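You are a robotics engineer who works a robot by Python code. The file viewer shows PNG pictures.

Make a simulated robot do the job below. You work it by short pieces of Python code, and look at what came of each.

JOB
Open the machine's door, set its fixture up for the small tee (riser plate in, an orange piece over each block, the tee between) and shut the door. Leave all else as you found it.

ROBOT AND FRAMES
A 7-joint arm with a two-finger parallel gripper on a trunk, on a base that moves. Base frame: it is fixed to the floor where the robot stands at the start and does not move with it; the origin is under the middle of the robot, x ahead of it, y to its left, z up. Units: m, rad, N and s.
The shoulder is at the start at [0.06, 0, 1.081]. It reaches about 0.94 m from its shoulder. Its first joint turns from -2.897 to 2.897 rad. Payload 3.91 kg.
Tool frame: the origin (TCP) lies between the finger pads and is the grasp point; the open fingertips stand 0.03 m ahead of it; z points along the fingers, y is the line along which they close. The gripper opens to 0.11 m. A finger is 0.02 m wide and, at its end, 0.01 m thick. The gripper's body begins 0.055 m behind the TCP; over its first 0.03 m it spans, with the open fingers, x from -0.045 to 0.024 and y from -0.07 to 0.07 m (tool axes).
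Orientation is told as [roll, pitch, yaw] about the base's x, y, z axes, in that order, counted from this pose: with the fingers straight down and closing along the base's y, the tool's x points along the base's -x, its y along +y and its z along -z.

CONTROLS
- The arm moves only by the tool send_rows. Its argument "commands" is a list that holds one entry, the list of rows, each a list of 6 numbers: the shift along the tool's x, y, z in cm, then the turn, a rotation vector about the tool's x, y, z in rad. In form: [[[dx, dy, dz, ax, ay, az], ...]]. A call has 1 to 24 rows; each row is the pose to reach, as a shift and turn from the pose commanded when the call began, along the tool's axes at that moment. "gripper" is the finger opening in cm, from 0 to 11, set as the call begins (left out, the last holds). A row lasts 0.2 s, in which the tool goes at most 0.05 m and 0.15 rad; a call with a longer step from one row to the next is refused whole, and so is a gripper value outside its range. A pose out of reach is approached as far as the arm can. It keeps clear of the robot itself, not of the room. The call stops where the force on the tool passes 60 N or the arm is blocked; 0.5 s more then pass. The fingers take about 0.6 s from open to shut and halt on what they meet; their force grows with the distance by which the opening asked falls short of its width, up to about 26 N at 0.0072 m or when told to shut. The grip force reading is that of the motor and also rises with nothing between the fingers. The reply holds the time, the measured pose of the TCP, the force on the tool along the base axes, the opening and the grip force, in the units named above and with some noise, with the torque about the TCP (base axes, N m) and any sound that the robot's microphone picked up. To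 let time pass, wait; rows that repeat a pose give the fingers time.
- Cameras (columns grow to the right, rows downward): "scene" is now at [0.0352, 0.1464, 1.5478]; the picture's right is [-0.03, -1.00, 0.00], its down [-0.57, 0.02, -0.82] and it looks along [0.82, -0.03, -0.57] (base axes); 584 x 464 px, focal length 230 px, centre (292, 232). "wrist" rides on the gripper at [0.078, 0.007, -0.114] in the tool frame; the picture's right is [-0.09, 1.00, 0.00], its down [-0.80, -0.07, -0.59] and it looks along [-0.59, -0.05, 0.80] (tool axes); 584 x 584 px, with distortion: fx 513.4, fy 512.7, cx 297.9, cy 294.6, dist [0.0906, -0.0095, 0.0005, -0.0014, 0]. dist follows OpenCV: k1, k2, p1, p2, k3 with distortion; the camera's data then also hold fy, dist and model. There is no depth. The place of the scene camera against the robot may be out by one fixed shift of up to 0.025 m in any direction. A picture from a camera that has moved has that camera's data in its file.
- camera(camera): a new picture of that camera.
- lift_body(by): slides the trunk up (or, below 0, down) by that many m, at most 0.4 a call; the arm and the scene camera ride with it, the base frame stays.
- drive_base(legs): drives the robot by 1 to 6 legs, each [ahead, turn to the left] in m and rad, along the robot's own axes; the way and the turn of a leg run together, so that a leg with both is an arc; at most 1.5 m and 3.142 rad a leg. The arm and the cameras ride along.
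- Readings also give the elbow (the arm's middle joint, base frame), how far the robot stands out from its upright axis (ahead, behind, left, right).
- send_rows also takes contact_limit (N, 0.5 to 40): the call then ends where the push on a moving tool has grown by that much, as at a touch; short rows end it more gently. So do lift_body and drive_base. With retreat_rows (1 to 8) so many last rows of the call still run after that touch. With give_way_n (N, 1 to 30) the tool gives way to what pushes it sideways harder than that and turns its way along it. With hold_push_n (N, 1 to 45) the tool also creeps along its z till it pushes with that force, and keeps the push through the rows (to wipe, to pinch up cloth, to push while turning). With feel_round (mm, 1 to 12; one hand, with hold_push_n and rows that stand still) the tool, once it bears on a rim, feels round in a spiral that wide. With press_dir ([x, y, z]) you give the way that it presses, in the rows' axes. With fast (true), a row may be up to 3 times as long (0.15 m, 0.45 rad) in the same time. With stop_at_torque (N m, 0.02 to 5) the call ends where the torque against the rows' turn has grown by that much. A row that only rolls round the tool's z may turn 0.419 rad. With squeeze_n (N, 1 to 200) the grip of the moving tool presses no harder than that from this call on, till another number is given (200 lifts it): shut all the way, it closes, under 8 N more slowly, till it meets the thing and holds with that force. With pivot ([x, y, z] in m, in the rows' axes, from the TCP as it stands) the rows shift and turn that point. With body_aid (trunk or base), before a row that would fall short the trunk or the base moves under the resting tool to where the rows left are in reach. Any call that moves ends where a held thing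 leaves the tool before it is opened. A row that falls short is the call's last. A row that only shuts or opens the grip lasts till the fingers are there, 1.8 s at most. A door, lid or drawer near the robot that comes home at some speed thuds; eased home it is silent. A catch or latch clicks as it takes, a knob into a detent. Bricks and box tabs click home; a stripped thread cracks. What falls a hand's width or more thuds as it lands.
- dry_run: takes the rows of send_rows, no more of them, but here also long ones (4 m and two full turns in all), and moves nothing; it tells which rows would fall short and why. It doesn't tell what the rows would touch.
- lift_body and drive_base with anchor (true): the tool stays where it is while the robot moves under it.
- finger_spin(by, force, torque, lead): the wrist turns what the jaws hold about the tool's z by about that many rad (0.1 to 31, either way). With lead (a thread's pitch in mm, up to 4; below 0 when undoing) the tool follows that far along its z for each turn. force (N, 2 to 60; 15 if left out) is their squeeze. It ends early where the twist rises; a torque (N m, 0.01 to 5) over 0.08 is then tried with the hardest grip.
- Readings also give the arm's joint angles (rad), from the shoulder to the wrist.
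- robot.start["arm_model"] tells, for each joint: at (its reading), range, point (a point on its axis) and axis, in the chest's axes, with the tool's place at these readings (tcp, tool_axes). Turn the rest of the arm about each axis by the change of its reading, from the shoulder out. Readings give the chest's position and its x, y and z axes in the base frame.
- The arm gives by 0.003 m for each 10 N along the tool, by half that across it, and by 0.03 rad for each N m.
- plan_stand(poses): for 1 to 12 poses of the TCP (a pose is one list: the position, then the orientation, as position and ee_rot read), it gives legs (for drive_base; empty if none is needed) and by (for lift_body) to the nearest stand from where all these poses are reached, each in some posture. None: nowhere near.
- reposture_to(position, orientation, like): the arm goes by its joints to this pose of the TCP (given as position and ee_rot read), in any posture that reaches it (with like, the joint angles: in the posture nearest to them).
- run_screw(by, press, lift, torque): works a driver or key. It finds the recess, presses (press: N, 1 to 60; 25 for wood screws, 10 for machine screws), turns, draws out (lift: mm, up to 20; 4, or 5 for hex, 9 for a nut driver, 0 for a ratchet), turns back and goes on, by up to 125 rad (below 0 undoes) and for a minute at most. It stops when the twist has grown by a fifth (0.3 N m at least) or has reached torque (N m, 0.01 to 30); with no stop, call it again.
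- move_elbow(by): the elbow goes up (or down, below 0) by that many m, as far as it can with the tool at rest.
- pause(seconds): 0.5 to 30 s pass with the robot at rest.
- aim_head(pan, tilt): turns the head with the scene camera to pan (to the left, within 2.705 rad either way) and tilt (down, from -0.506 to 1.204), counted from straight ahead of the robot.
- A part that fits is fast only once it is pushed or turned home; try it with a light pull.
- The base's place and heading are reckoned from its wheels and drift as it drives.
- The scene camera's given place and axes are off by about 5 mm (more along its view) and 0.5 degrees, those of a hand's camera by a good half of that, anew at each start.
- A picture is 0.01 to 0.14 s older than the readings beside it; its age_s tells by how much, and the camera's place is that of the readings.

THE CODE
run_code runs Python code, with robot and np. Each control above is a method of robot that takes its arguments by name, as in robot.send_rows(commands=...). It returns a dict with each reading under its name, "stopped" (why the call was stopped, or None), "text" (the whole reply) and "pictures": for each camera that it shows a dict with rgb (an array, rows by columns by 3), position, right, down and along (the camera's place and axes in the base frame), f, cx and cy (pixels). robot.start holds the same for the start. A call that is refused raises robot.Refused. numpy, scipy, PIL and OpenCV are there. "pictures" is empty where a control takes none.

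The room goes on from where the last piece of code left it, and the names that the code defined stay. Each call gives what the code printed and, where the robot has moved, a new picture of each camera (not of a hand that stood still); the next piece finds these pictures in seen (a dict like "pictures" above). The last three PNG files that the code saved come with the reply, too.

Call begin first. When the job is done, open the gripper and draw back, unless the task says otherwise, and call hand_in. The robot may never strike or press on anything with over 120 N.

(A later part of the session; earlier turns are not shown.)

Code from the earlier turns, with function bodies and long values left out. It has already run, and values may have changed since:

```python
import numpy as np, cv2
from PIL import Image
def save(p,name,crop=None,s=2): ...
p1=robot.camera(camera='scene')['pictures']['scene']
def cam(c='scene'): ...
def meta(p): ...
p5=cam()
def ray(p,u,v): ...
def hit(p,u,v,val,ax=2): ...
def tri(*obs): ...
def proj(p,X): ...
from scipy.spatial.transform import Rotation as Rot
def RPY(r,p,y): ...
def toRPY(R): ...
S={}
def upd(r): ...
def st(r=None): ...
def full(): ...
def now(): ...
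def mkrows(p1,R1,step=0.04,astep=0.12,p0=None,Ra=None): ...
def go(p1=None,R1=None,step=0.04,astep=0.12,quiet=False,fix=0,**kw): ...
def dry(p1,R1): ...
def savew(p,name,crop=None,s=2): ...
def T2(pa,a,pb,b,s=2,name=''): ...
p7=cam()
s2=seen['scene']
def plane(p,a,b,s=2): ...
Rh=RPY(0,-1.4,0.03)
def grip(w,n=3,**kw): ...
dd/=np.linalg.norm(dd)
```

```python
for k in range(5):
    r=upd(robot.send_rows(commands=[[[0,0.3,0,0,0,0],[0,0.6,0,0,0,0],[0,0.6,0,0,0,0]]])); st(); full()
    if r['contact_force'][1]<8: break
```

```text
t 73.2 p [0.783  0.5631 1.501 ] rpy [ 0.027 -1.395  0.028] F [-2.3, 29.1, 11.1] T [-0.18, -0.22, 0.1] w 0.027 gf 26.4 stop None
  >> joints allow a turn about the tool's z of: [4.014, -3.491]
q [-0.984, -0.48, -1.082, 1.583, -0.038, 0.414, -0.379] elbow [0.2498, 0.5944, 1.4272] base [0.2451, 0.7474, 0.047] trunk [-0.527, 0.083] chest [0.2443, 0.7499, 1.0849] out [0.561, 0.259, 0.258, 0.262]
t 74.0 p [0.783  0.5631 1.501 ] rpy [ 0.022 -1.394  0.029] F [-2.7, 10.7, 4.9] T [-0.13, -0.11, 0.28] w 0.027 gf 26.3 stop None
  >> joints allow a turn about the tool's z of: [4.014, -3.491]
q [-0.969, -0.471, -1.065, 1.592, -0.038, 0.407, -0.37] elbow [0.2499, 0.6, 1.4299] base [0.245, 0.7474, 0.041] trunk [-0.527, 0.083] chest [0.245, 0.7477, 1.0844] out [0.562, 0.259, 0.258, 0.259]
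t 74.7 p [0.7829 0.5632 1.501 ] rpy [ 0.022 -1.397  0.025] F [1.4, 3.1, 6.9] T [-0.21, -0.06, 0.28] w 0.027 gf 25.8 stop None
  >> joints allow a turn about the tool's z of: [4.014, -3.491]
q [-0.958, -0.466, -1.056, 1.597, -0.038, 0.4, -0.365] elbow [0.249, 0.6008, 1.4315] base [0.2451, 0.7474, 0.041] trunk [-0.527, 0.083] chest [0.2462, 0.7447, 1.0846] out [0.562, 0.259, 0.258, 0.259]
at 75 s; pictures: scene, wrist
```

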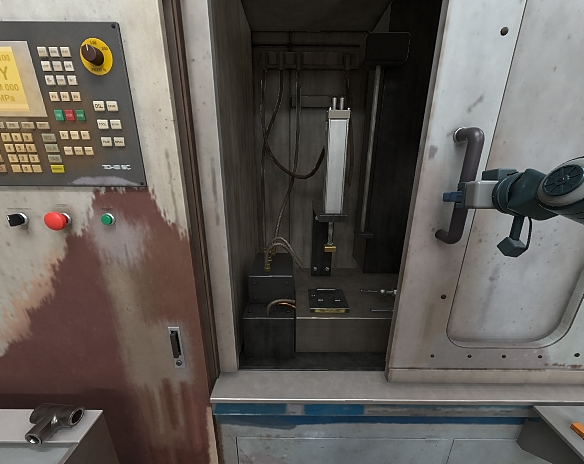

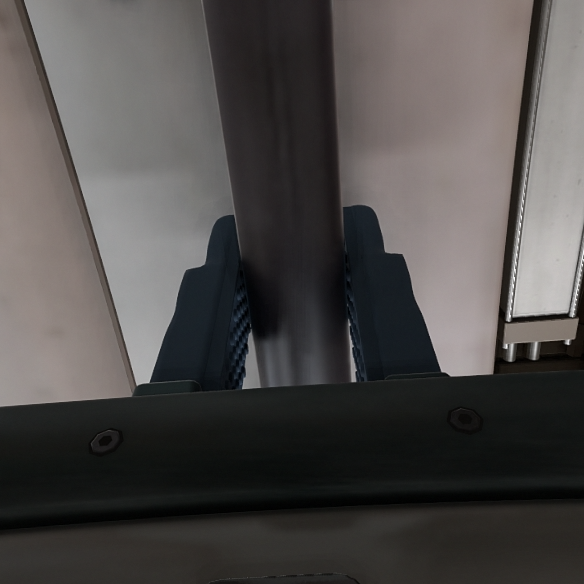

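```python
grip(7)
pH1=S['p'].copy()
go([0.66,0.56,1.50],Rh)
print(S['r']['chest axes']); full()
s3=cam(); print(meta(s2)); print(meta(s3))
robot.aim_head(pan=-0.15,tilt=0.5); s4=cam(); save(s4,'a.png',(200,120,380,300),6)
```

```text
t 76.5 p [0.7831 0.563  1.5024] rpy [ 0.013 -1.396  0.033] F [-0.9, -0.4, 0.1] T [0.01, 0.0, 0.01] w 0.0702 gf 0.1 stop None
  >> mean force: [-0.62, 0.32, -1.55]
  >> joints allow a turn about the tool's z of: [4.014, -3.491]
t 78.2 p [0.6581 0.5631 1.5002] rpy [ 0.006 -1.393  0.011] F [0.0, -0.3, 0.2] T [0.04, -0.01, -0.01] w 0.0702 gf 0.0 stop None
  >> joints allow a turn about the tool's z of: [0.0, -3.491]
[[0.9993, 0.0379, -0.0004], [-0.0379, 0.9993, -0.0001], [0.0004, 0.0001, 1.0]]
q [-0.597, -0.712, -0.674, 1.803, -0.283, 0.511, -0.154] elbow [0.1382, 0.5946, 1.3863] base [0.245, 0.7474, 0.043] trunk [-0.526, 0.084] chest [0.2458, 0.7448, 1.0832] out [0.438, 0.259, 0.258, 0.258]
{'position': array([0.2849, 0.8967, 1.5835]), 'right': array([ 0.0299, -0.9996,  0.0001]), 'down': array([-0.2959, -0.009 , -0.9552]), 'along': array([ 0.9547,  0.0285, -0.296 ]), 'f': np.float64(229.6), 'cx': np.float64(292.0), 'cy': np.float64(232.0), 'age_s': np.float64(0.12)}
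{'position': array([0.2846, 0.897 , 1.5824]), 'right': array([ 0.0363, -0.9993,  0.0001]), 'down': array([-0.2964, -0.0108, -0.955 ]), 'along': array([ 0.9544,  0.0346, -0.2966]), 'f': np.float64(229.6), 'cx': np.float64(292.0), 'cy': np.float64(232.0), 'age_s': np.float64(0.126)}
at 79 s; pictures: scene, wrist, a.png
```

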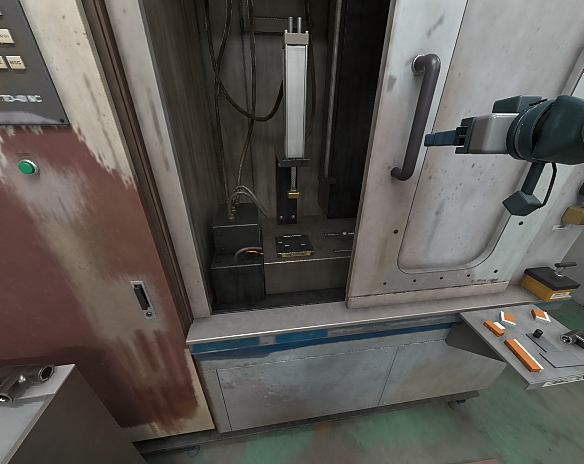

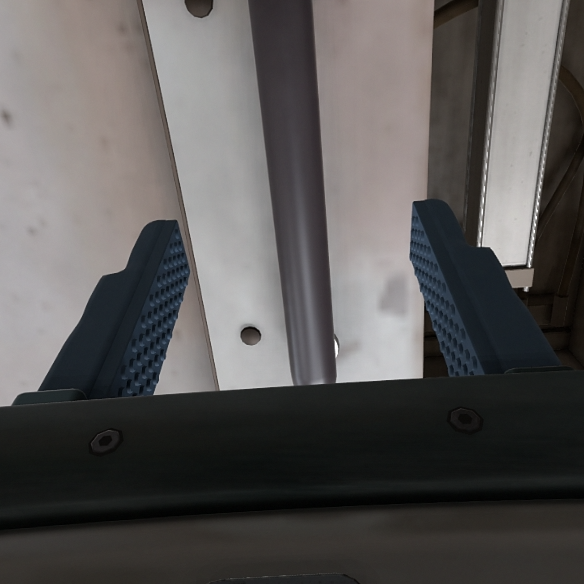

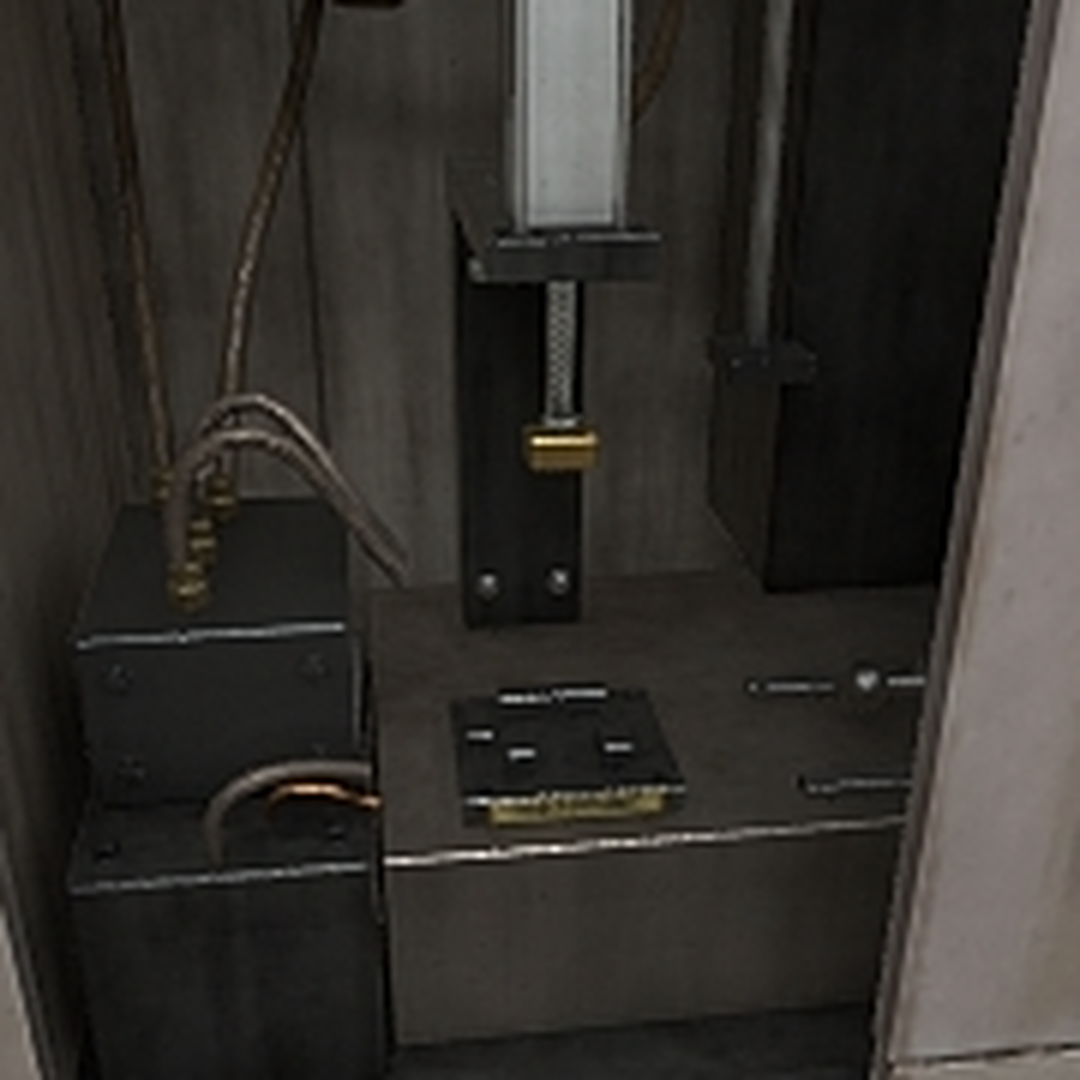

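```python
print('pad',tri((s2,329.5,248),(p7,564,337),(p1,318,209.5),(p5,324,78)))
print('label',tri((s2,329,310),(p1,310,251.5),(p5,314,132)))
print('opening L',hit(s3,237,370,0.84,0),'door edge',hit(s3,386,376,0.83,0))
Rv=RPY(0,-0.8,0.03)
dry([0.68,0.80,1.30],Rv)
```

```text
pad (array([1.0934, 0.7799, 1.2697]), [0.0015, 0.0009, 0.0028, 0.0016])
label (array([1.0256, 0.7795, 1.0484]), [0.0003, 0.0059, 0.0061])
opening L [0.84   1.0906 0.9524] door edge [0.83   0.6315 0.9589]
every row is in reach
at 79 s; pictures: scene, wrist
```

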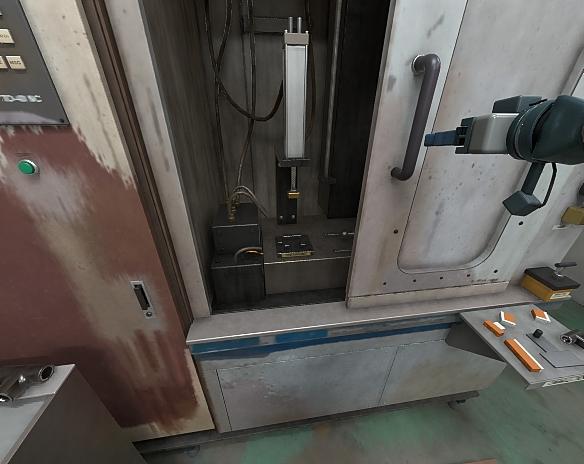

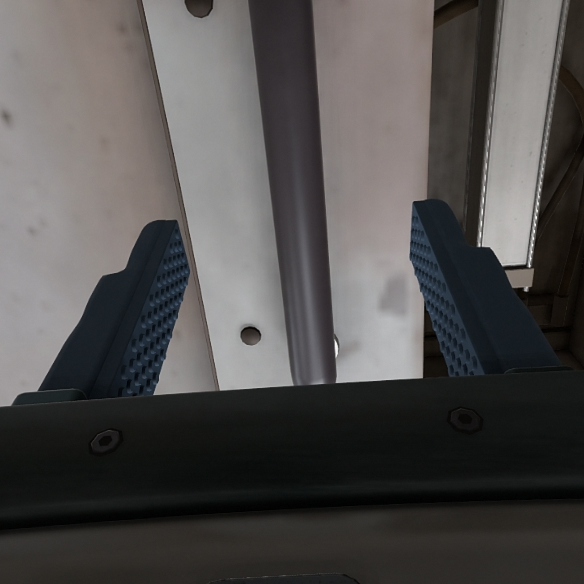

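```python
go([0.68,0.83,1.30],RPY(0,-0.7,0.03),gripper=11); full()
go([0.85,0.83,1.25],RPY(0,-0.55,0.03)); full()
f1=cam('wrist'); savew(f1,'a.png',(0,0,584,410),2)
```

```text
t 81.7 p [0.6804 0.8299 1.2921] rpy [ 0.005 -0.704  0.028] F [-0.1, 0.5, -0.4] T [-0.01, 0.01, 0.01] w 0.11 gf 0.2 stop None
  >> joints allow a turn about the tool's z of: [2.967, -4.189]
q [-0.454, -0.361, -0.129, 2.049, -0.351, 0.798, 0.485] elbow [0.2198, 0.6945, 1.4513] base [0.245, 0.7474, 0.043] trunk [-0.526, 0.084] chest [0.2455, 0.7449, 1.0835] out [0.466, 0.259, 0.258, 0.258]
t 83.2 p [0.8522 0.8277 1.2562] rpy [ 0.006 -0.546  0.031] F [1.0, -0.8, -0.3] T [-0.01, 0.03, -0.02] w 0.11 gf 0.1 stop None
  >> joints allow a turn about the tool's z of: [2.967, -3.142]
q [-0.4, 0.161, -0.309, 1.588, -0.007, 0.857, 0.117] elbow [0.3969, 0.7803, 1.4492] base [0.245, 0.7474, 0.043] trunk [-0.526, 0.084] chest [0.2447, 0.7452, 1.0846] out [0.633, 0.259, 0.258, 0.258]
at 83 s; pictures: scene, wrist, a.png
```

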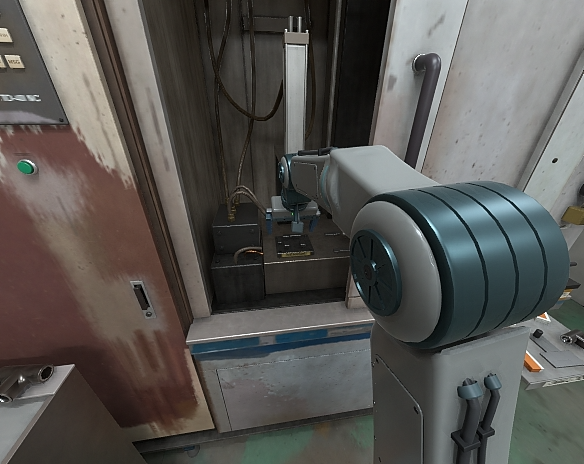

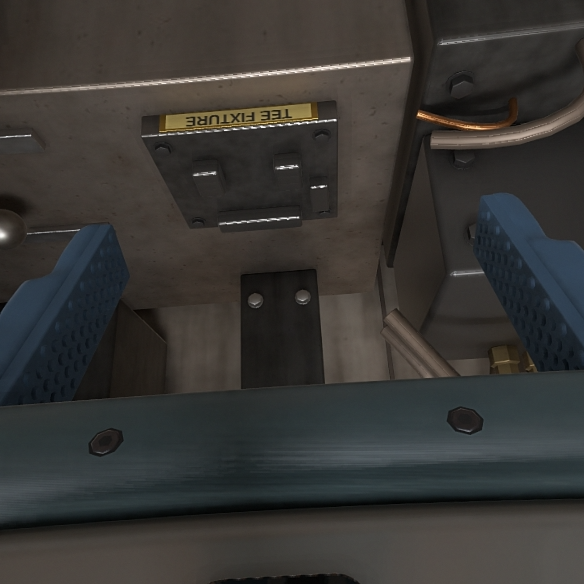

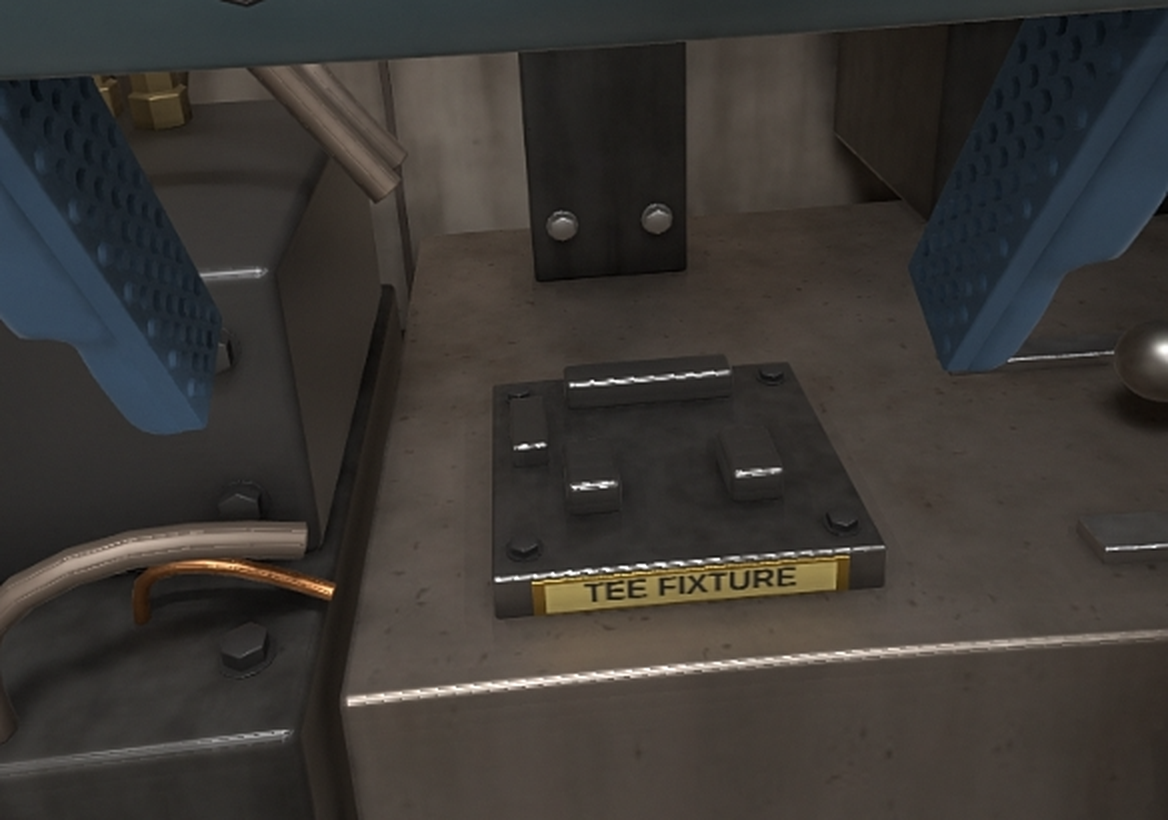

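```python
go([0.68,0.80,1.28],RPY(0,-0.4,0.03))
go([0.57,0.755,1.20],RPY(0,0,0.03)); full()
r=upd(robot.drive_base(legs=[[0,-1.04],[0.11,0],[0,1.03],[0.085,0]])); st(); full()
robot.aim_head(pan=-0.1,tilt=0.75)
```

```text
t 84.8 p [0.6775 0.7991 1.2808] rpy [-0.003 -0.406  0.036] F [-0.5, -0.6, 0.6] T [0.0, 0.0, -0.02] w 0.11 gf 0.0 stop None
  >> joints allow a turn about the tool's z of: [2.967, -4.189]
t 85.9 p [0.5714 0.7572 1.1978] rpy [ 0.002 -0.003  0.032] F [-0.3, 0.0, -0.2] T [0.01, -0.01, -0.01] w 0.11 gf 0.0 stop None
  >> joints allow a turn about the tool's z of: [3.142, -4.363]
q [-0.443, -0.34, -0.332, 2.15, -0.11, 1.314, 0.166] elbow [0.2282, 0.6957, 1.4517] base [0.245, 0.7474, 0.043] trunk [-0.526, 0.084] chest [0.2464, 0.7463, 1.0836] out [0.371, 0.259, 0.258, 0.258]
t 93.2 p [0.7146 0.654  1.1978] rpy [ 0.     0.004 -0.016] F [-0.1, -0.7, -0.7] T [0.01, 0.02, 0.01] w 0.11 gf 0.0 stop None
q [-0.442, -0.335, -0.33, 2.145, -0.11, 1.321, 0.169] elbow [0.3748, 0.6032, 1.4519] base [0.3933, 0.6536, -0.002] trunk [-0.527, 0.083] chest [0.3898, 0.6539, 1.0859] out [0.373, 0.255, 0.258, 0.258]
at 94 s; pictures: scene, wrist
```

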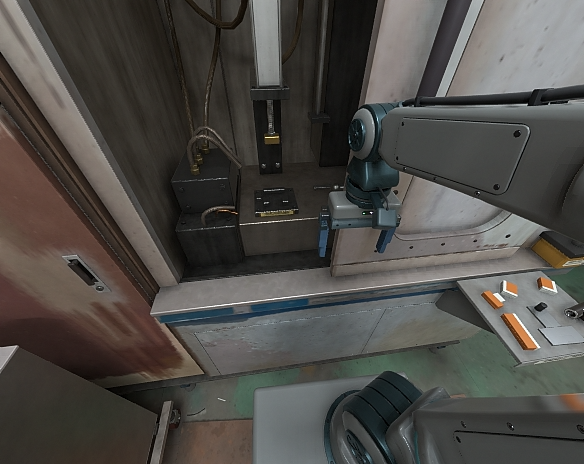

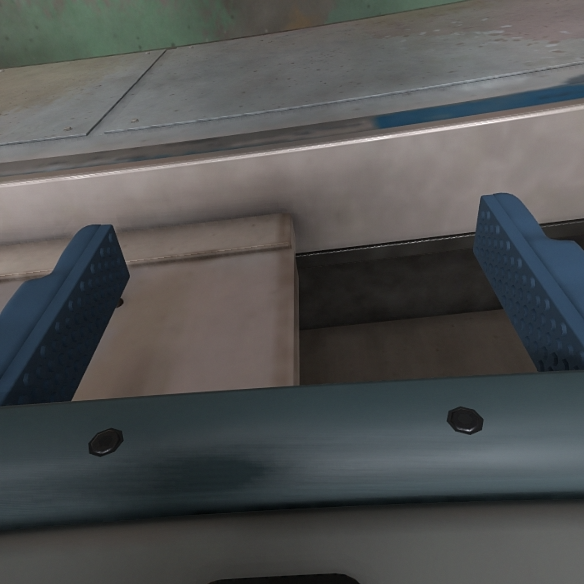

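```python
AM=robot.start['arm_model']
def fk(q,chest=None,axes=None):
    chest=np.array(S['r']['chest position']) if chest is None else chest
    A=np.array(S['r']['chest axes']).T if axes is None else axes
    Rm=np.eye(3);t=np.zeros(3);pts=[];axs=[]
    for i in range(7):
        pt=Rm@np.array(AM['point'][i])+t; ax=Rm@np.array(AM['axis'][i]); ax/=np.linalg.norm(ax)
        pts.append(chest+A@pt); axs.append(A@ax)
        Q=Rot.from_rotvec(ax*(q[i]-AM['at'][i])).as_matrix()
        Rm=Q@Rm; t=Q@(t-pt)+pt
    tcp=chest+A@(Rm@np.array(AM['tcp'])+t); Rt=A@Rm@np.array(AM['tool_axes']).T
    return np.array(pts),np.array(axs),tcp,Rt
s5=seen['scene']
go([0.72,0.80,1.22],RPY(0,-0.2,0.03))
go([0.93,0.80,1.22],RPY(0,-0.42,0.03)); full()
f2=cam('wrist'); savew(f2,'a.png',(0,0,584,410),2)
pts,axs,tcp,Rt=fk(S['r']['joint angles']); print(pts,tcp)
print('pad',tri((s5,271.5,140),(s3,330,248),(s4,293.5,195)))
```

```text
t 95.7 p [0.7217 0.8028 1.225 ] rpy [-0.005 -0.197  0.03 ] F [-0.2, 0.2, -0.9] T [0.04, 0.0, 0.01] w 0.11 gf 0.2 stop None
  >> joints allow a turn about the tool's z of: [2.793, -4.712]
t 97.4 p [0.9295 0.7956 1.2217] rpy [ 0.004 -0.414  0.029] F [-0.9, 0.7, 0.3] T [0.01, 0.0, 0.02] w 0.11 gf 0.0 stop None
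  >> joints allow a turn about the tool's z of: [2.618, -3.316]
q [-0.414, 0.096, -0.084, 1.721, -0.134, 0.93, 0.36] elbow [0.5158, 0.6821, 1.4556] base [0.3933, 0.6536, -0.002] trunk [-0.527, 0.083] chest [0.3888, 0.6543, 1.0835] out [0.564, 0.255, 0.258, 0.258]
[[0.4488 0.6541 0.9206]
 [0.4488 0.6541 1.0806]
 [0.4588 0.6584 1.194 ]
 [0.5177 0.6807 1.4552]
 [0.6293 0.7186 1.4646]
 [0.8481 0.7923 1.4068]
 [0.8763 0.7934 1.3428]] [0.9307 0.7955 1.2192]
pad (array([1.0864, 0.7848, 1.2725]), [0.0007, 0.0001, 0.0007])
at 97 s; pictures: scene, wrist, a.png
```

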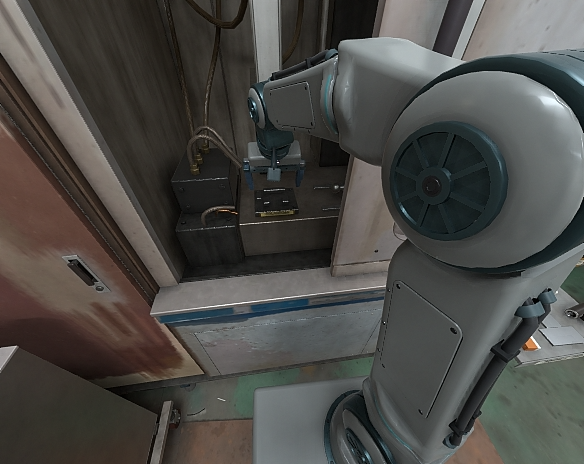

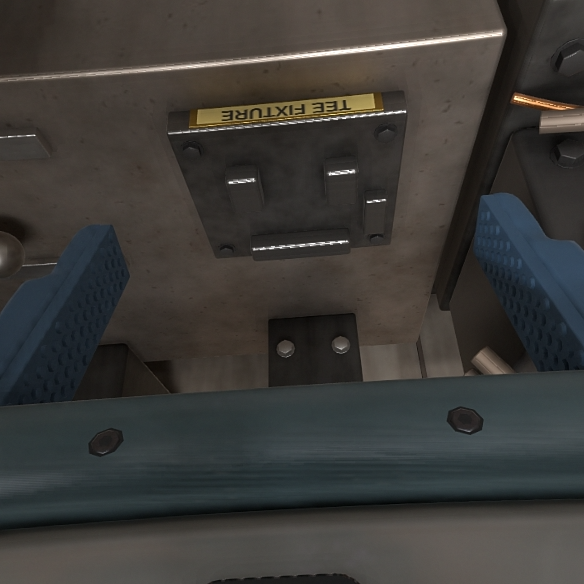

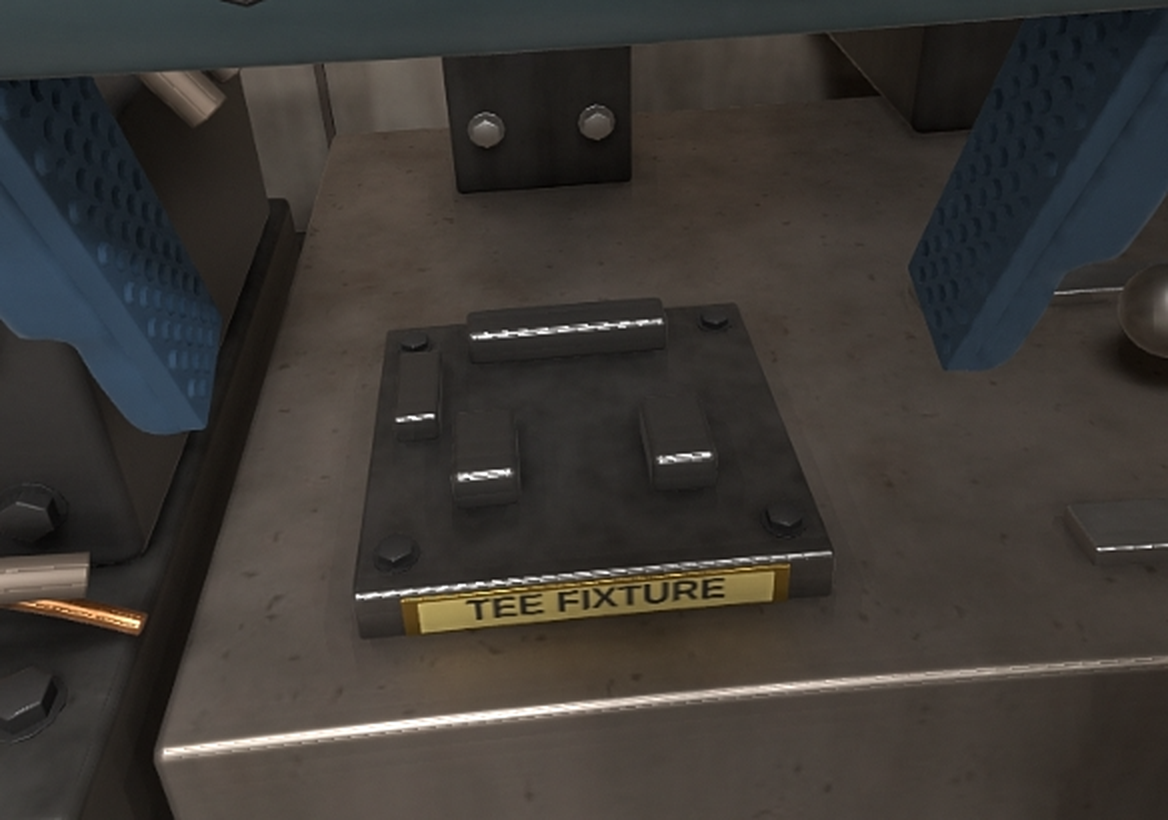

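```python
def camavg(n=4,c='wrist'):
    ps=[cam(c) for i in range(n)]
    p=dict(ps[0]); p['rgb']=np.mean([q['rgb'].astype(float) for q in ps],0)
    for k in ('position','right','down','along'): p[k]=np.mean([q[k] for q in ps],0)
    p['sd']=np.std([q['position'] for q in ps],0)
    return p
def bright(p,g=0.7,gain=1.0):
    q=dict(p); q['rgb']=np.clip(255*(np.asarray(p['rgb'],float)*gain/255)**g,0,255); return q
go([0.92,0.77,1.30],RPY(0,-1.05,0.03)); full(); robot.pause(seconds=0.5)
g1=camavg(); save(bright(g1),'a.png',(0,0,584,410),2); print(g1['sd'])
go([0.92,0.87,1.30],RPY(0,-1.05,-0.15)); full(); robot.pause(seconds=0.5)
g2=camavg(); save(bright(g2),'b.png',(0,0,584,410),2)
```

```text
t 99.1 p [0.9191 0.7707 1.2953] rpy [-0.003 -1.061  0.032] F [0.8, 0.9, -0.5] T [0.01, -0.03, 0.01] w 0.11 gf 0.1 stop None
  >> joints allow a turn about the tool's z of: [2.967, -4.189]
q [-0.284, -0.188, 0.07, 2.065, -0.885, 0.354, 1.025] elbow [0.4151, 0.6447, 1.4633] base [0.3933, 0.6536, -0.002] trunk [-0.527, 0.083] chest [0.3893, 0.6546, 1.0835] out [0.562, 0.255, 0.258, 0.258]
[0. 0. 0.]
t 100.6 p [0.9201 0.8665 1.3017] rpy [ 0.002 -1.051 -0.154] F [-0.8, -1.1, -0.4] T [0.01, 0.03, 0.01] w 0.11 gf 0.0 stop None
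  >> joints allow a turn about the tool's z of: [1.396, -4.363]
q [-0.318, -0.01, 0.361, 1.873, -1.119, 0.785, 1.466] elbow [0.4765, 0.6779, 1.4623] base [0.3933, 0.6536, -0.002] trunk [-0.527, 0.083] chest [0.389, 0.6539, 1.0835] out [0.57, 0.255, 0.292, 0.258]
at 101 s; pictures: scene, wrist, a.png, b.png
```

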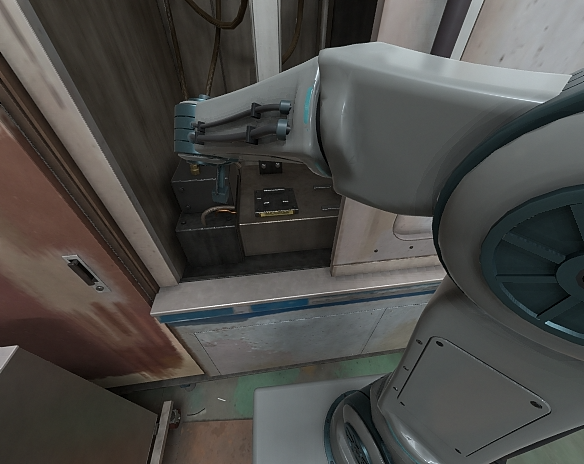

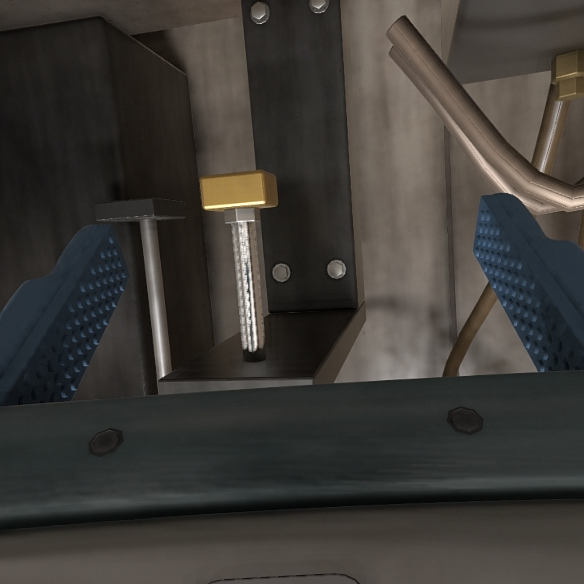

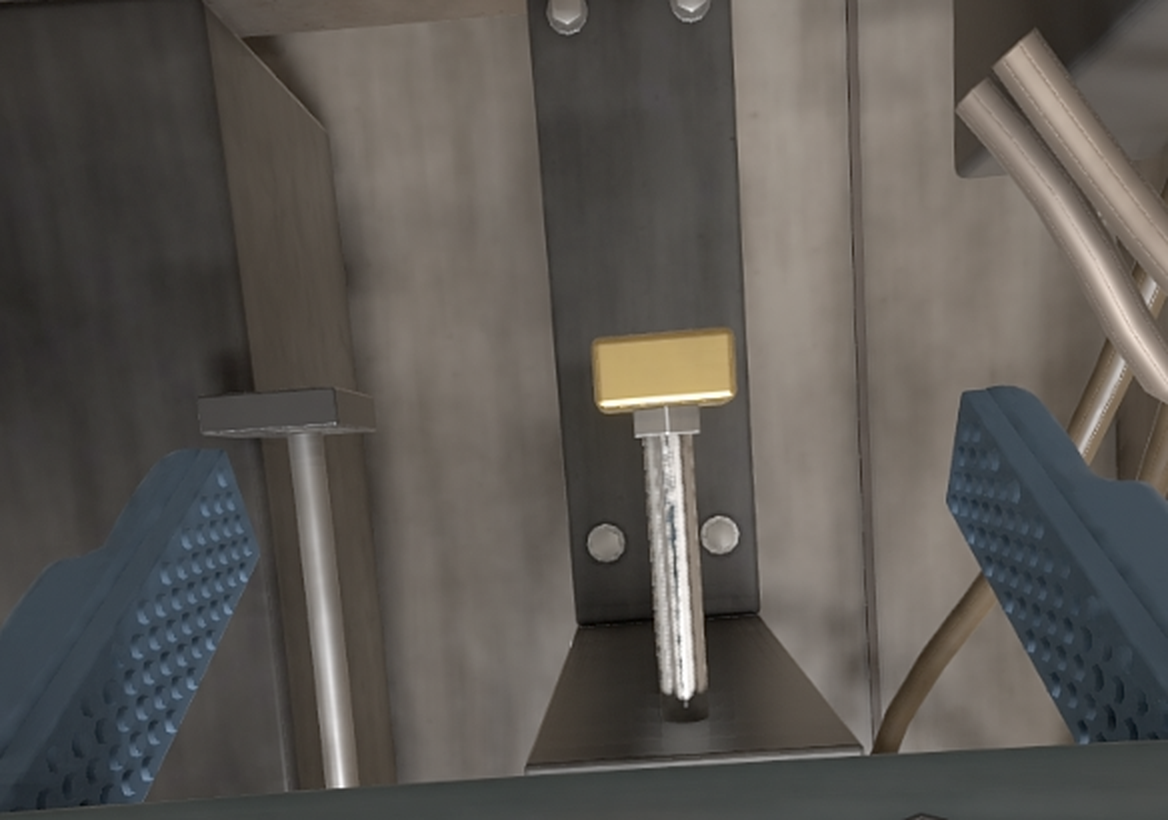

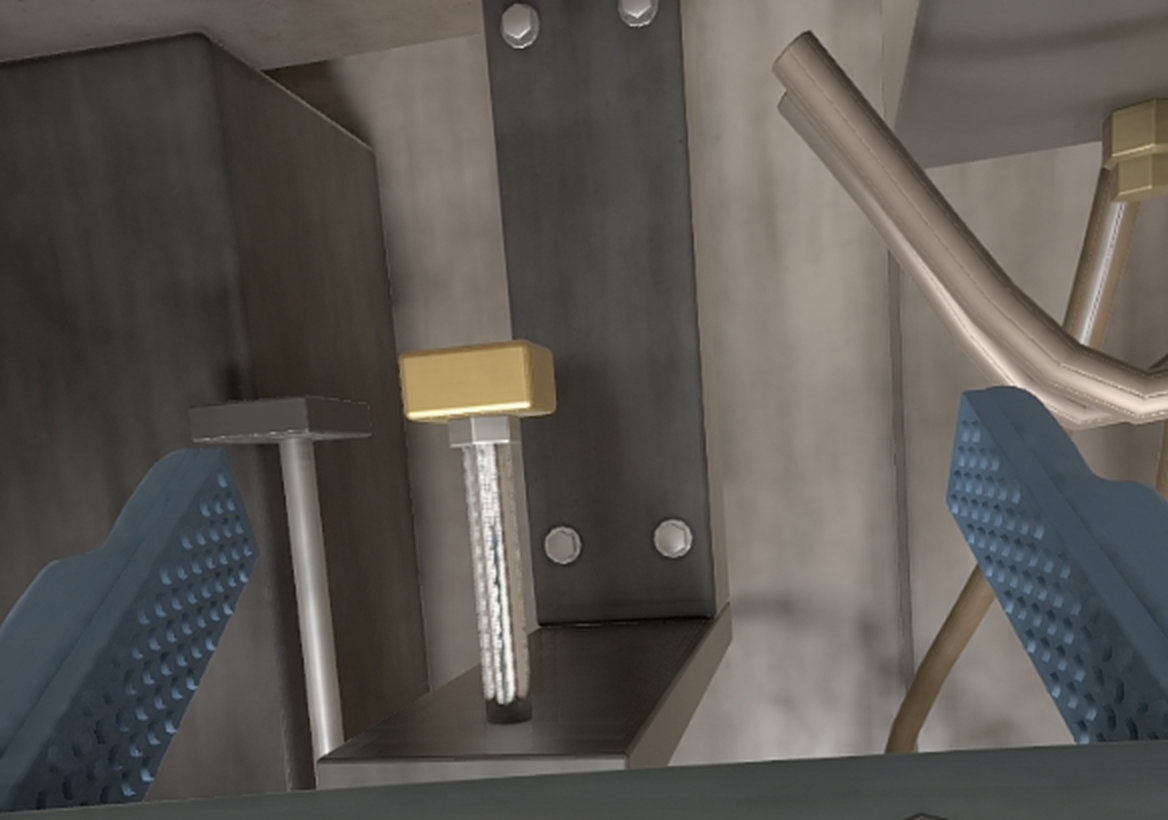

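```python
T2(g1,(593,339),g2,(400,354),name='pad front bottom R')
T2(g1,(732,328),g2,(526,341),name='pad front bottom L')
T2(g1,(735,402),g2,(529,414),name='pad front top L')
T2(g1,(528,768),g2,(317,760),name='bracket front bot R')
T2(g1,(861,747),g2,(627,755),name='bracket front bot L')
T2(g1,(686,712),g2,(509,713),name='rod top')
T2(g1,(606,542),g2,(562,545),name='column bolt')
T2(g1,(1014,48),g2,(792,50),name='nozzle')
go([0.95,0.785,1.19],RPY(0,-0.5,0.03))
go([1.0,0.785,1.15],RPY(0,-0.35,0.03)); full(); now()
f3=camavg(2); save(bright(f3),'a.png',(60,0,520,330),2.6)
print(np.abs(cam('wrist')['rgb'].astype(float)-cam('wrist')['rgb']).mean())
```

```text
pad front bottom R [1.1079 0.7702 1.245 ] [0.0001, 0.0001]
pad front bottom L [1.1051 0.8129 1.2454] [0.0, 0.0]
pad front top L [1.1031 0.8123 1.2678] [0.0001, 0.0001]
bracket front bot R [1.0772 0.7418 1.3704] [0.0005, 0.0005]
bracket front bot L [1.0774 0.8398 1.3712] [0.0002, 0.0002]
rod top [1.1198 0.7919 1.3678] [0.0004, 0.0004]
column bolt [1.3256 0.7672 1.3253] [0.0002, 0.0002]
nozzle [1.1056 0.8973 1.1746] [0.0003, 0.0003]
t 102.5 p [0.9507 0.7869 1.1865] rpy [ 0.006 -0.496  0.029] F [-0.1, -0.2, 0.4] T [0.04, 0.03, 0.01] w 0.11 gf 0.0 stop None
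  >> joints allow a turn about the tool's z of: [2.618, -3.491]
t 103.3 p [0.9988 0.7866 1.1508] rpy [ 0.    -0.353  0.032] F [-0.6, 0.1, 0.1] T [0.03, -0.01, -0.01] w 0.11 gf 0.1 stop None
  >> joints allow a turn about the tool's z of: [3.491, -4.014]
q [-0.143, 0.326, 0.159, 1.613, -0.178, 0.871, 0.34] elbow [0.6027, 0.6813, 1.4325] base [0.3933, 0.6536, -0.002] trunk [-0.527, 0.083] chest [0.3889, 0.6545, 1.0838] out [0.632, 0.255, 0.258, 0.258]
4.779175071933446
at 104 s; pictures: scene, wrist, a.png
```

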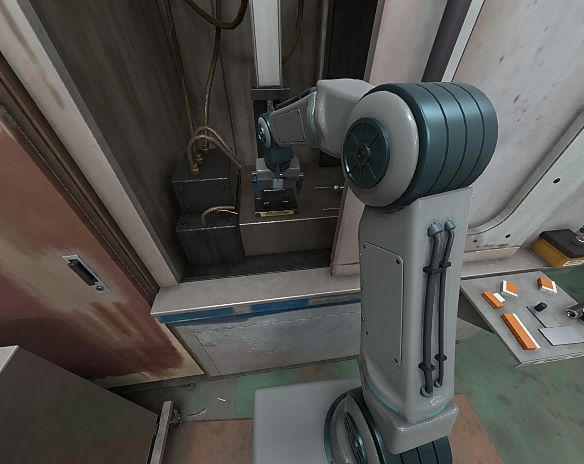

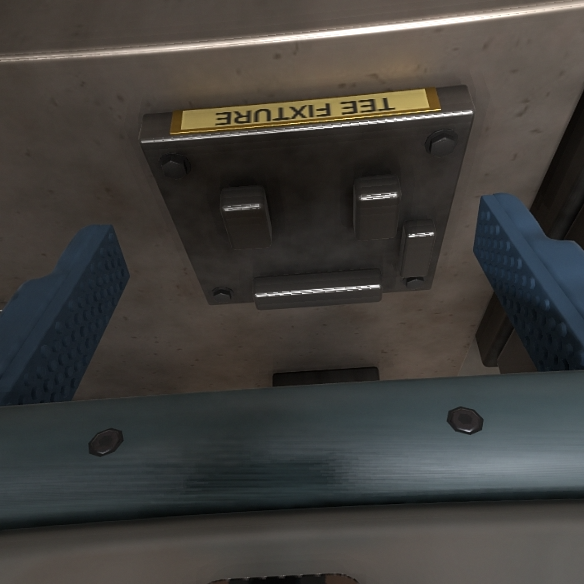

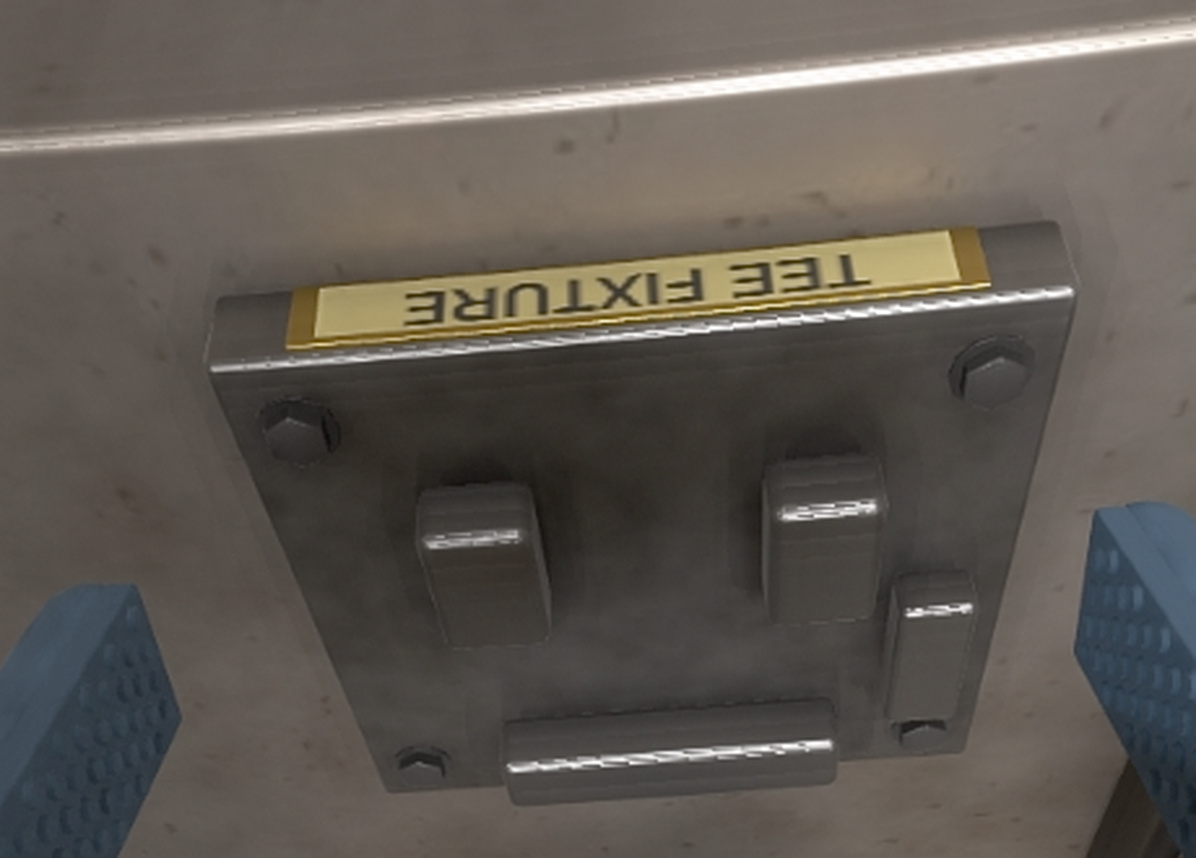

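```python
V={}
def view(name,n=6):
    now(); p=camavg(n); p['tp']=S['p'].copy(); p['tR']=S['R'].copy(); V[name]=p; return p
view('f0')
poses=[([1.02,0.785,1.15],(0,-0.25,0.03)),([1.0,0.775,1.15],(0,-0.35,0.4)),([0.99,0.80,1.15],(0,-0.35,-0.4)),
       ([0.98,0.785,1.14],(0,-0.65,0.03)),([1.02,0.785,1.11],(0,-0.65,0.03)),([0.99,0.76,1.13],(0,-0.6,0.3)),([0.99,0.81,1.13],(0,-0.6,-0.3))]
for i,(p,o) in enumerate(poses):
    r=go(p,RPY(*o),quiet=True); 
    print(i,r['stopped'],r['joint angles'],r['elbow'],r['contact_force'])
    if r['stopped']: break
    view('f%d'%(i+1))
def mosaic(names,fn,crop=(0,0,584,400),s=1.0,cols=2,g=0.7):
    ims=[np.asarray(Image.fromarray(bright(V[n],g)['rgb'].astype(np.uint8)).crop(crop).resize((int((crop[2]-crop[0])*s),int((crop[3]-crop[1])*s)),Image.LANCZOS)) for n in names]
    while len(ims)%cols: ims.append(ims[0]*0)
    Image.fromarray(np.vstack([np.hstack(ims[i:i+cols]) for i in range(0,len(ims),cols)])).save(fn)
mosaic(['f0','f1','f2','f3'],'a.png'); mosaic(['f4','f5','f6','f7'],'b.png')
```

```text
0 None [-0.127, 0.433, 0.166, 1.435, -0.145, 1.045, 0.293] [0.64, 0.6859, 1.4094] [0.4, 0.1, -0.5]
1 None [0.023, 0.323, 0.278, 1.628, -0.042, 0.85, -0.15] [0.604, 0.6625, 1.4302] [0.0, -0.3, 0.0]
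2 None [-0.319, 0.351, 0.044, 1.58, -0.304, 0.974, 0.895] [0.6027, 0.7072, 1.4278] [0.4, 0.0, 0.4]
3 None [-0.246, 0.182, 0.066, 1.929, -0.431, 0.431, 0.609] [0.549, 0.682, 1.4494] [-0.3, -0.4, 0.4]
4 None [-0.236, 0.314, 0.052, 1.841, -0.443, 0.387, 0.606] [0.5976, 0.6946, 1.4316] [-0.4, -0.3, -0.2]
5 None [0.183, 0.225, 0.403, 1.902, -0.045, 0.436, -0.08] [0.5664, 0.6464, 1.4456] [0.1, 0.1, -0.1]
6 None [-0.412, 0.298, 0.005, 1.784, -0.634, 0.686, 1.136] [0.5876, 0.7123, 1.4312] [0.1, 0.9, -0.1]
at 116 s; pictures: scene, wrist, a.png, b.png
```

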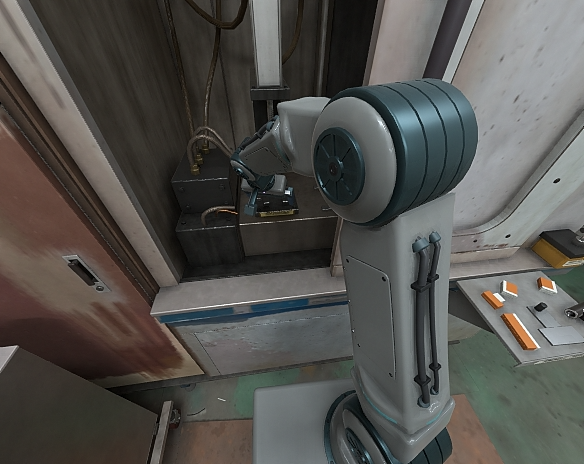

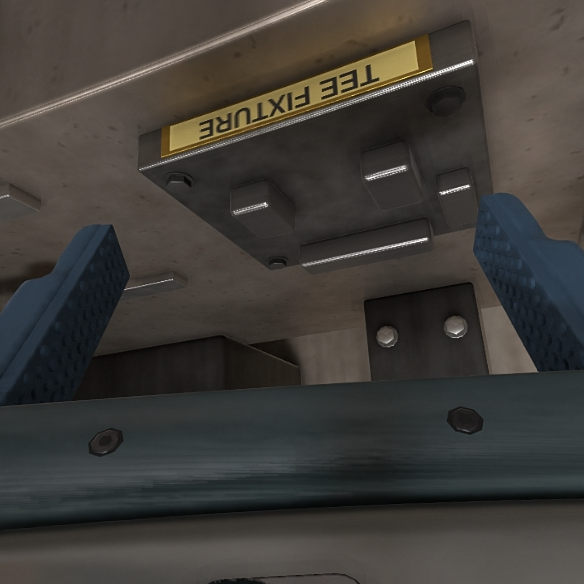

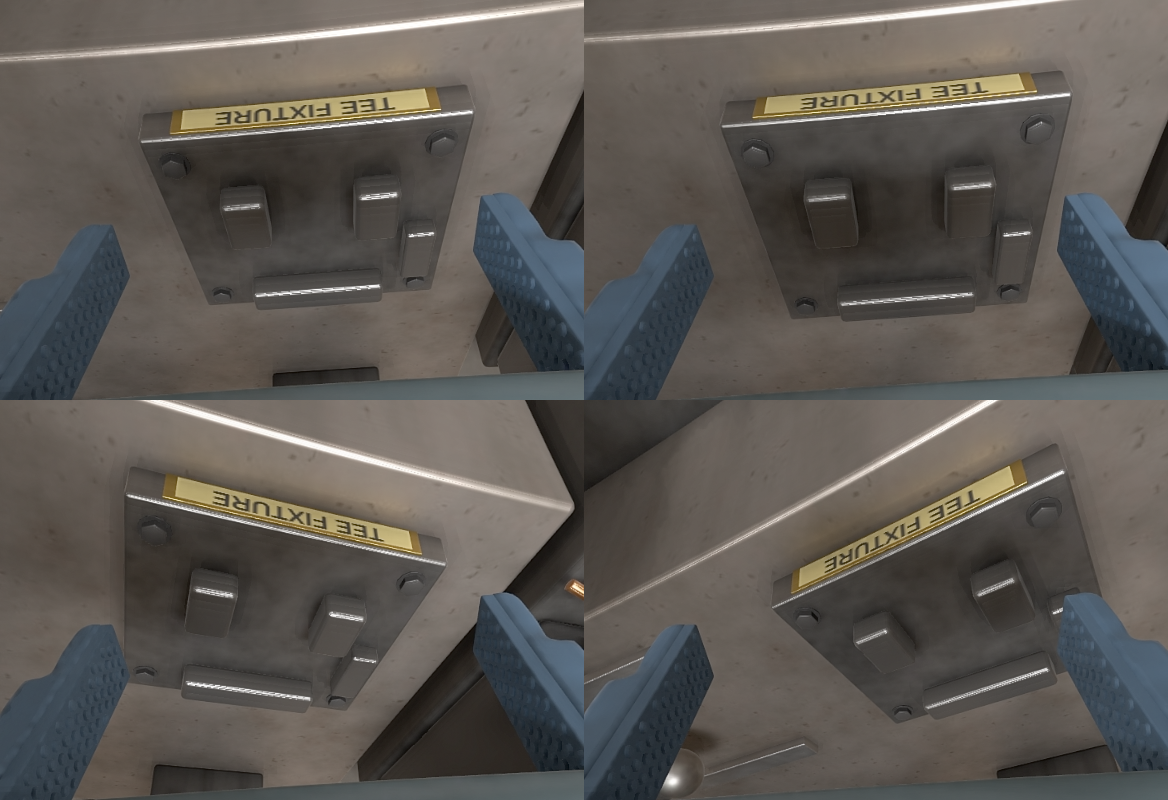

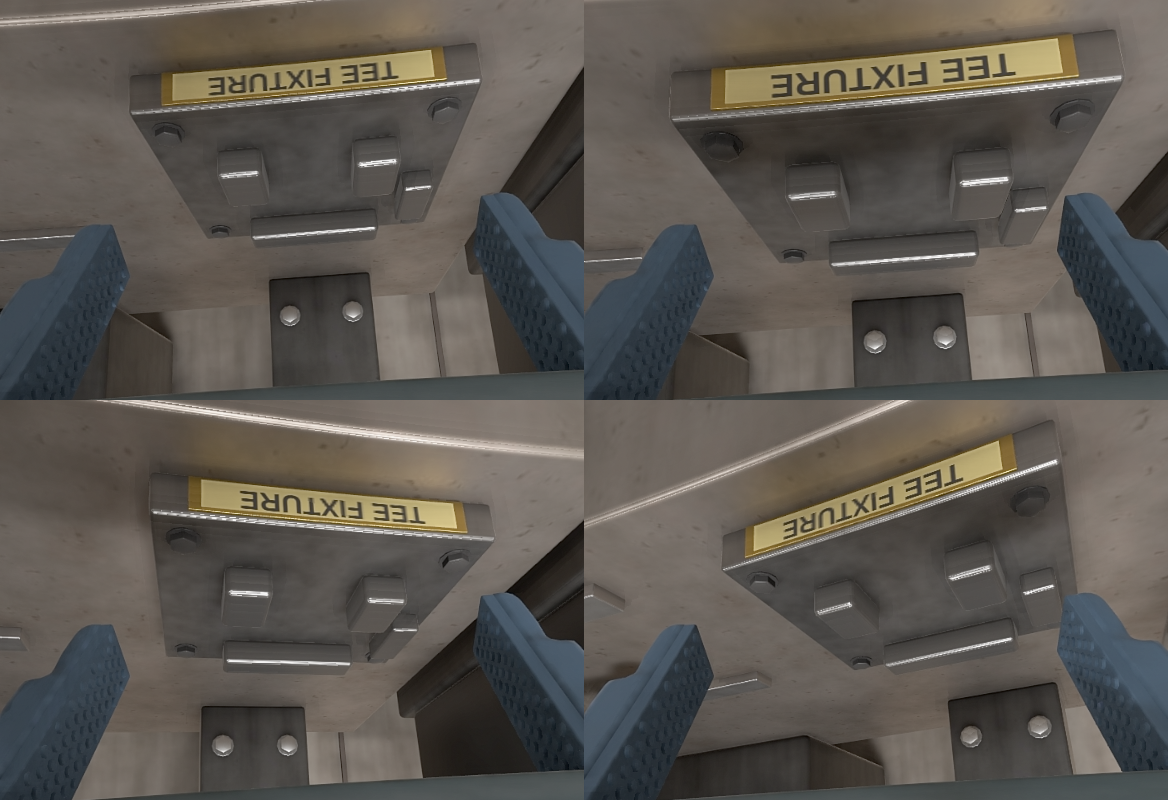

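```python
def clear(q=None):
    q=S['r']['joint angles'] if q is None else q
    pts,axs,tcp,Rt=fk(q)
    segs=[(pts[1],pts[3],0.085),(pts[3],pts[4],0.075),(pts[4],pts[5],0.06),(pts[5],tcp-0.085*Rt[:,2],0.055)]
    P=np.vstack([np.c_[a+np.linspace(0,1,12)[:,None]*(b-a),np.full(12,r)] for a,b,r in segs])
    def box(lo,hi):
        d=np.linalg.norm(np.maximum(0,np.maximum(np.array(lo)-P[:,:3],P[:,:3]-np.array(hi))),axis=1)-P[:,3]; return round(float(d.min()),3)
    return dict(door=box([0.83,-0.3,0.9],[0.87,0.64,2.2]),handle=box([0.77,0.55,1.40],[0.83,0.58,1.66]),pad=box([1.104,0.77,1.245],[1.135,0.813,1.37]),brk=box([1.077,0.74,1.37],[1.33,0.84,1.8]))
def path(*pl,**kw):
    for p,R in pl:
        r=go(p,R,quiet=True,**kw); print(np.round(S['p'],4),np.round(r['ee_rot'],3),'q',r['joint angles'],'el',r['elbow'],'F',r['contact_force'],'w',r['grip_width'],clear())
        if r['stopped'] or 'out of reach' in r['text']: st(r); raise RuntimeError('stopped')
path(([0.92,0.80,1.17],RPY(0,-0.4,0.03)),([0.73,0.77,1.13],RPY(0,0,0.03)),([0.71,0.55,1.10],RPY(0,0,0)),([0.65,0.33,1.10],RPY(0,0,-0.3)))
robot.aim_head(pan=-1.0,tilt=0.8)
path(([0.60,0.14,1.12],RPY(0,0,0)))
view('t0'); mosaic(['t0'],'a.png',s=2,cols=1,g=1)
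```

```text
[0.9201 0.8    1.171 ] [ 0.007 -0.402  0.033] q [-0.211, 0.108, 0.15, 1.859, -0.187, 0.799, 0.426] el [0.5242, 0.6753, 1.4563] F [-0.5, -0.2, -0.1] w 0.11 {'door': 0.082, 'handle': 0.116, 'pad': 0.162, 'brk': 0.168}
[0.7241 0.7739 1.1303] [-0.004  0.002  0.025] q [-0.227, -0.171, 0.164, 2.227, 0.028, 1.086, 0.346] el [0.4202, 0.6569, 1.4637] F [1.0, -0.4, 0.4] w 0.11 {'door': 0.11, 'handle': 0.142, 'pad': 0.319, 'brk': 0.294}
[0.7114 0.5489 1.0984] [-0.001 -0.002  0.005] q [0.037, -0.187, -0.305, 2.335, -0.068, 0.981, -0.305] el [0.4134, 0.6464, 1.46] F [0.2, 0.2, 0.3] w 0.11 {'door': 0.059, 'handle': 0.055, 'pad': 0.391, 'brk': 0.359}
[0.6493 0.3286 1.1002] [ 0.005  0.    -0.307] q [0.358, 0.101, -0.698, 2.059, 0.08, 1.009, -0.792] el [0.5025, 0.6069, 1.4548] F [0.3, -0.3, -0.5] w 0.11 {'door': 0.12, 'handle': 0.141, 'pad': 0.534, 'brk': 0.494}
[0.6047 0.1399 1.1202] [-0.004 -0.001 -0.001] q [0.834, 0.51, -0.642, 1.485, 0.316, 1.248, -1.517] el [0.5748, 0.483, 1.3967] F [0.2, -0.3, -0.5] w 0.11 {'door': 0.163, 'handle': 0.122, 'pad': 0.519, 'brk': 0.48}
at 126 s; pictures: scene, wrist, a.png
```

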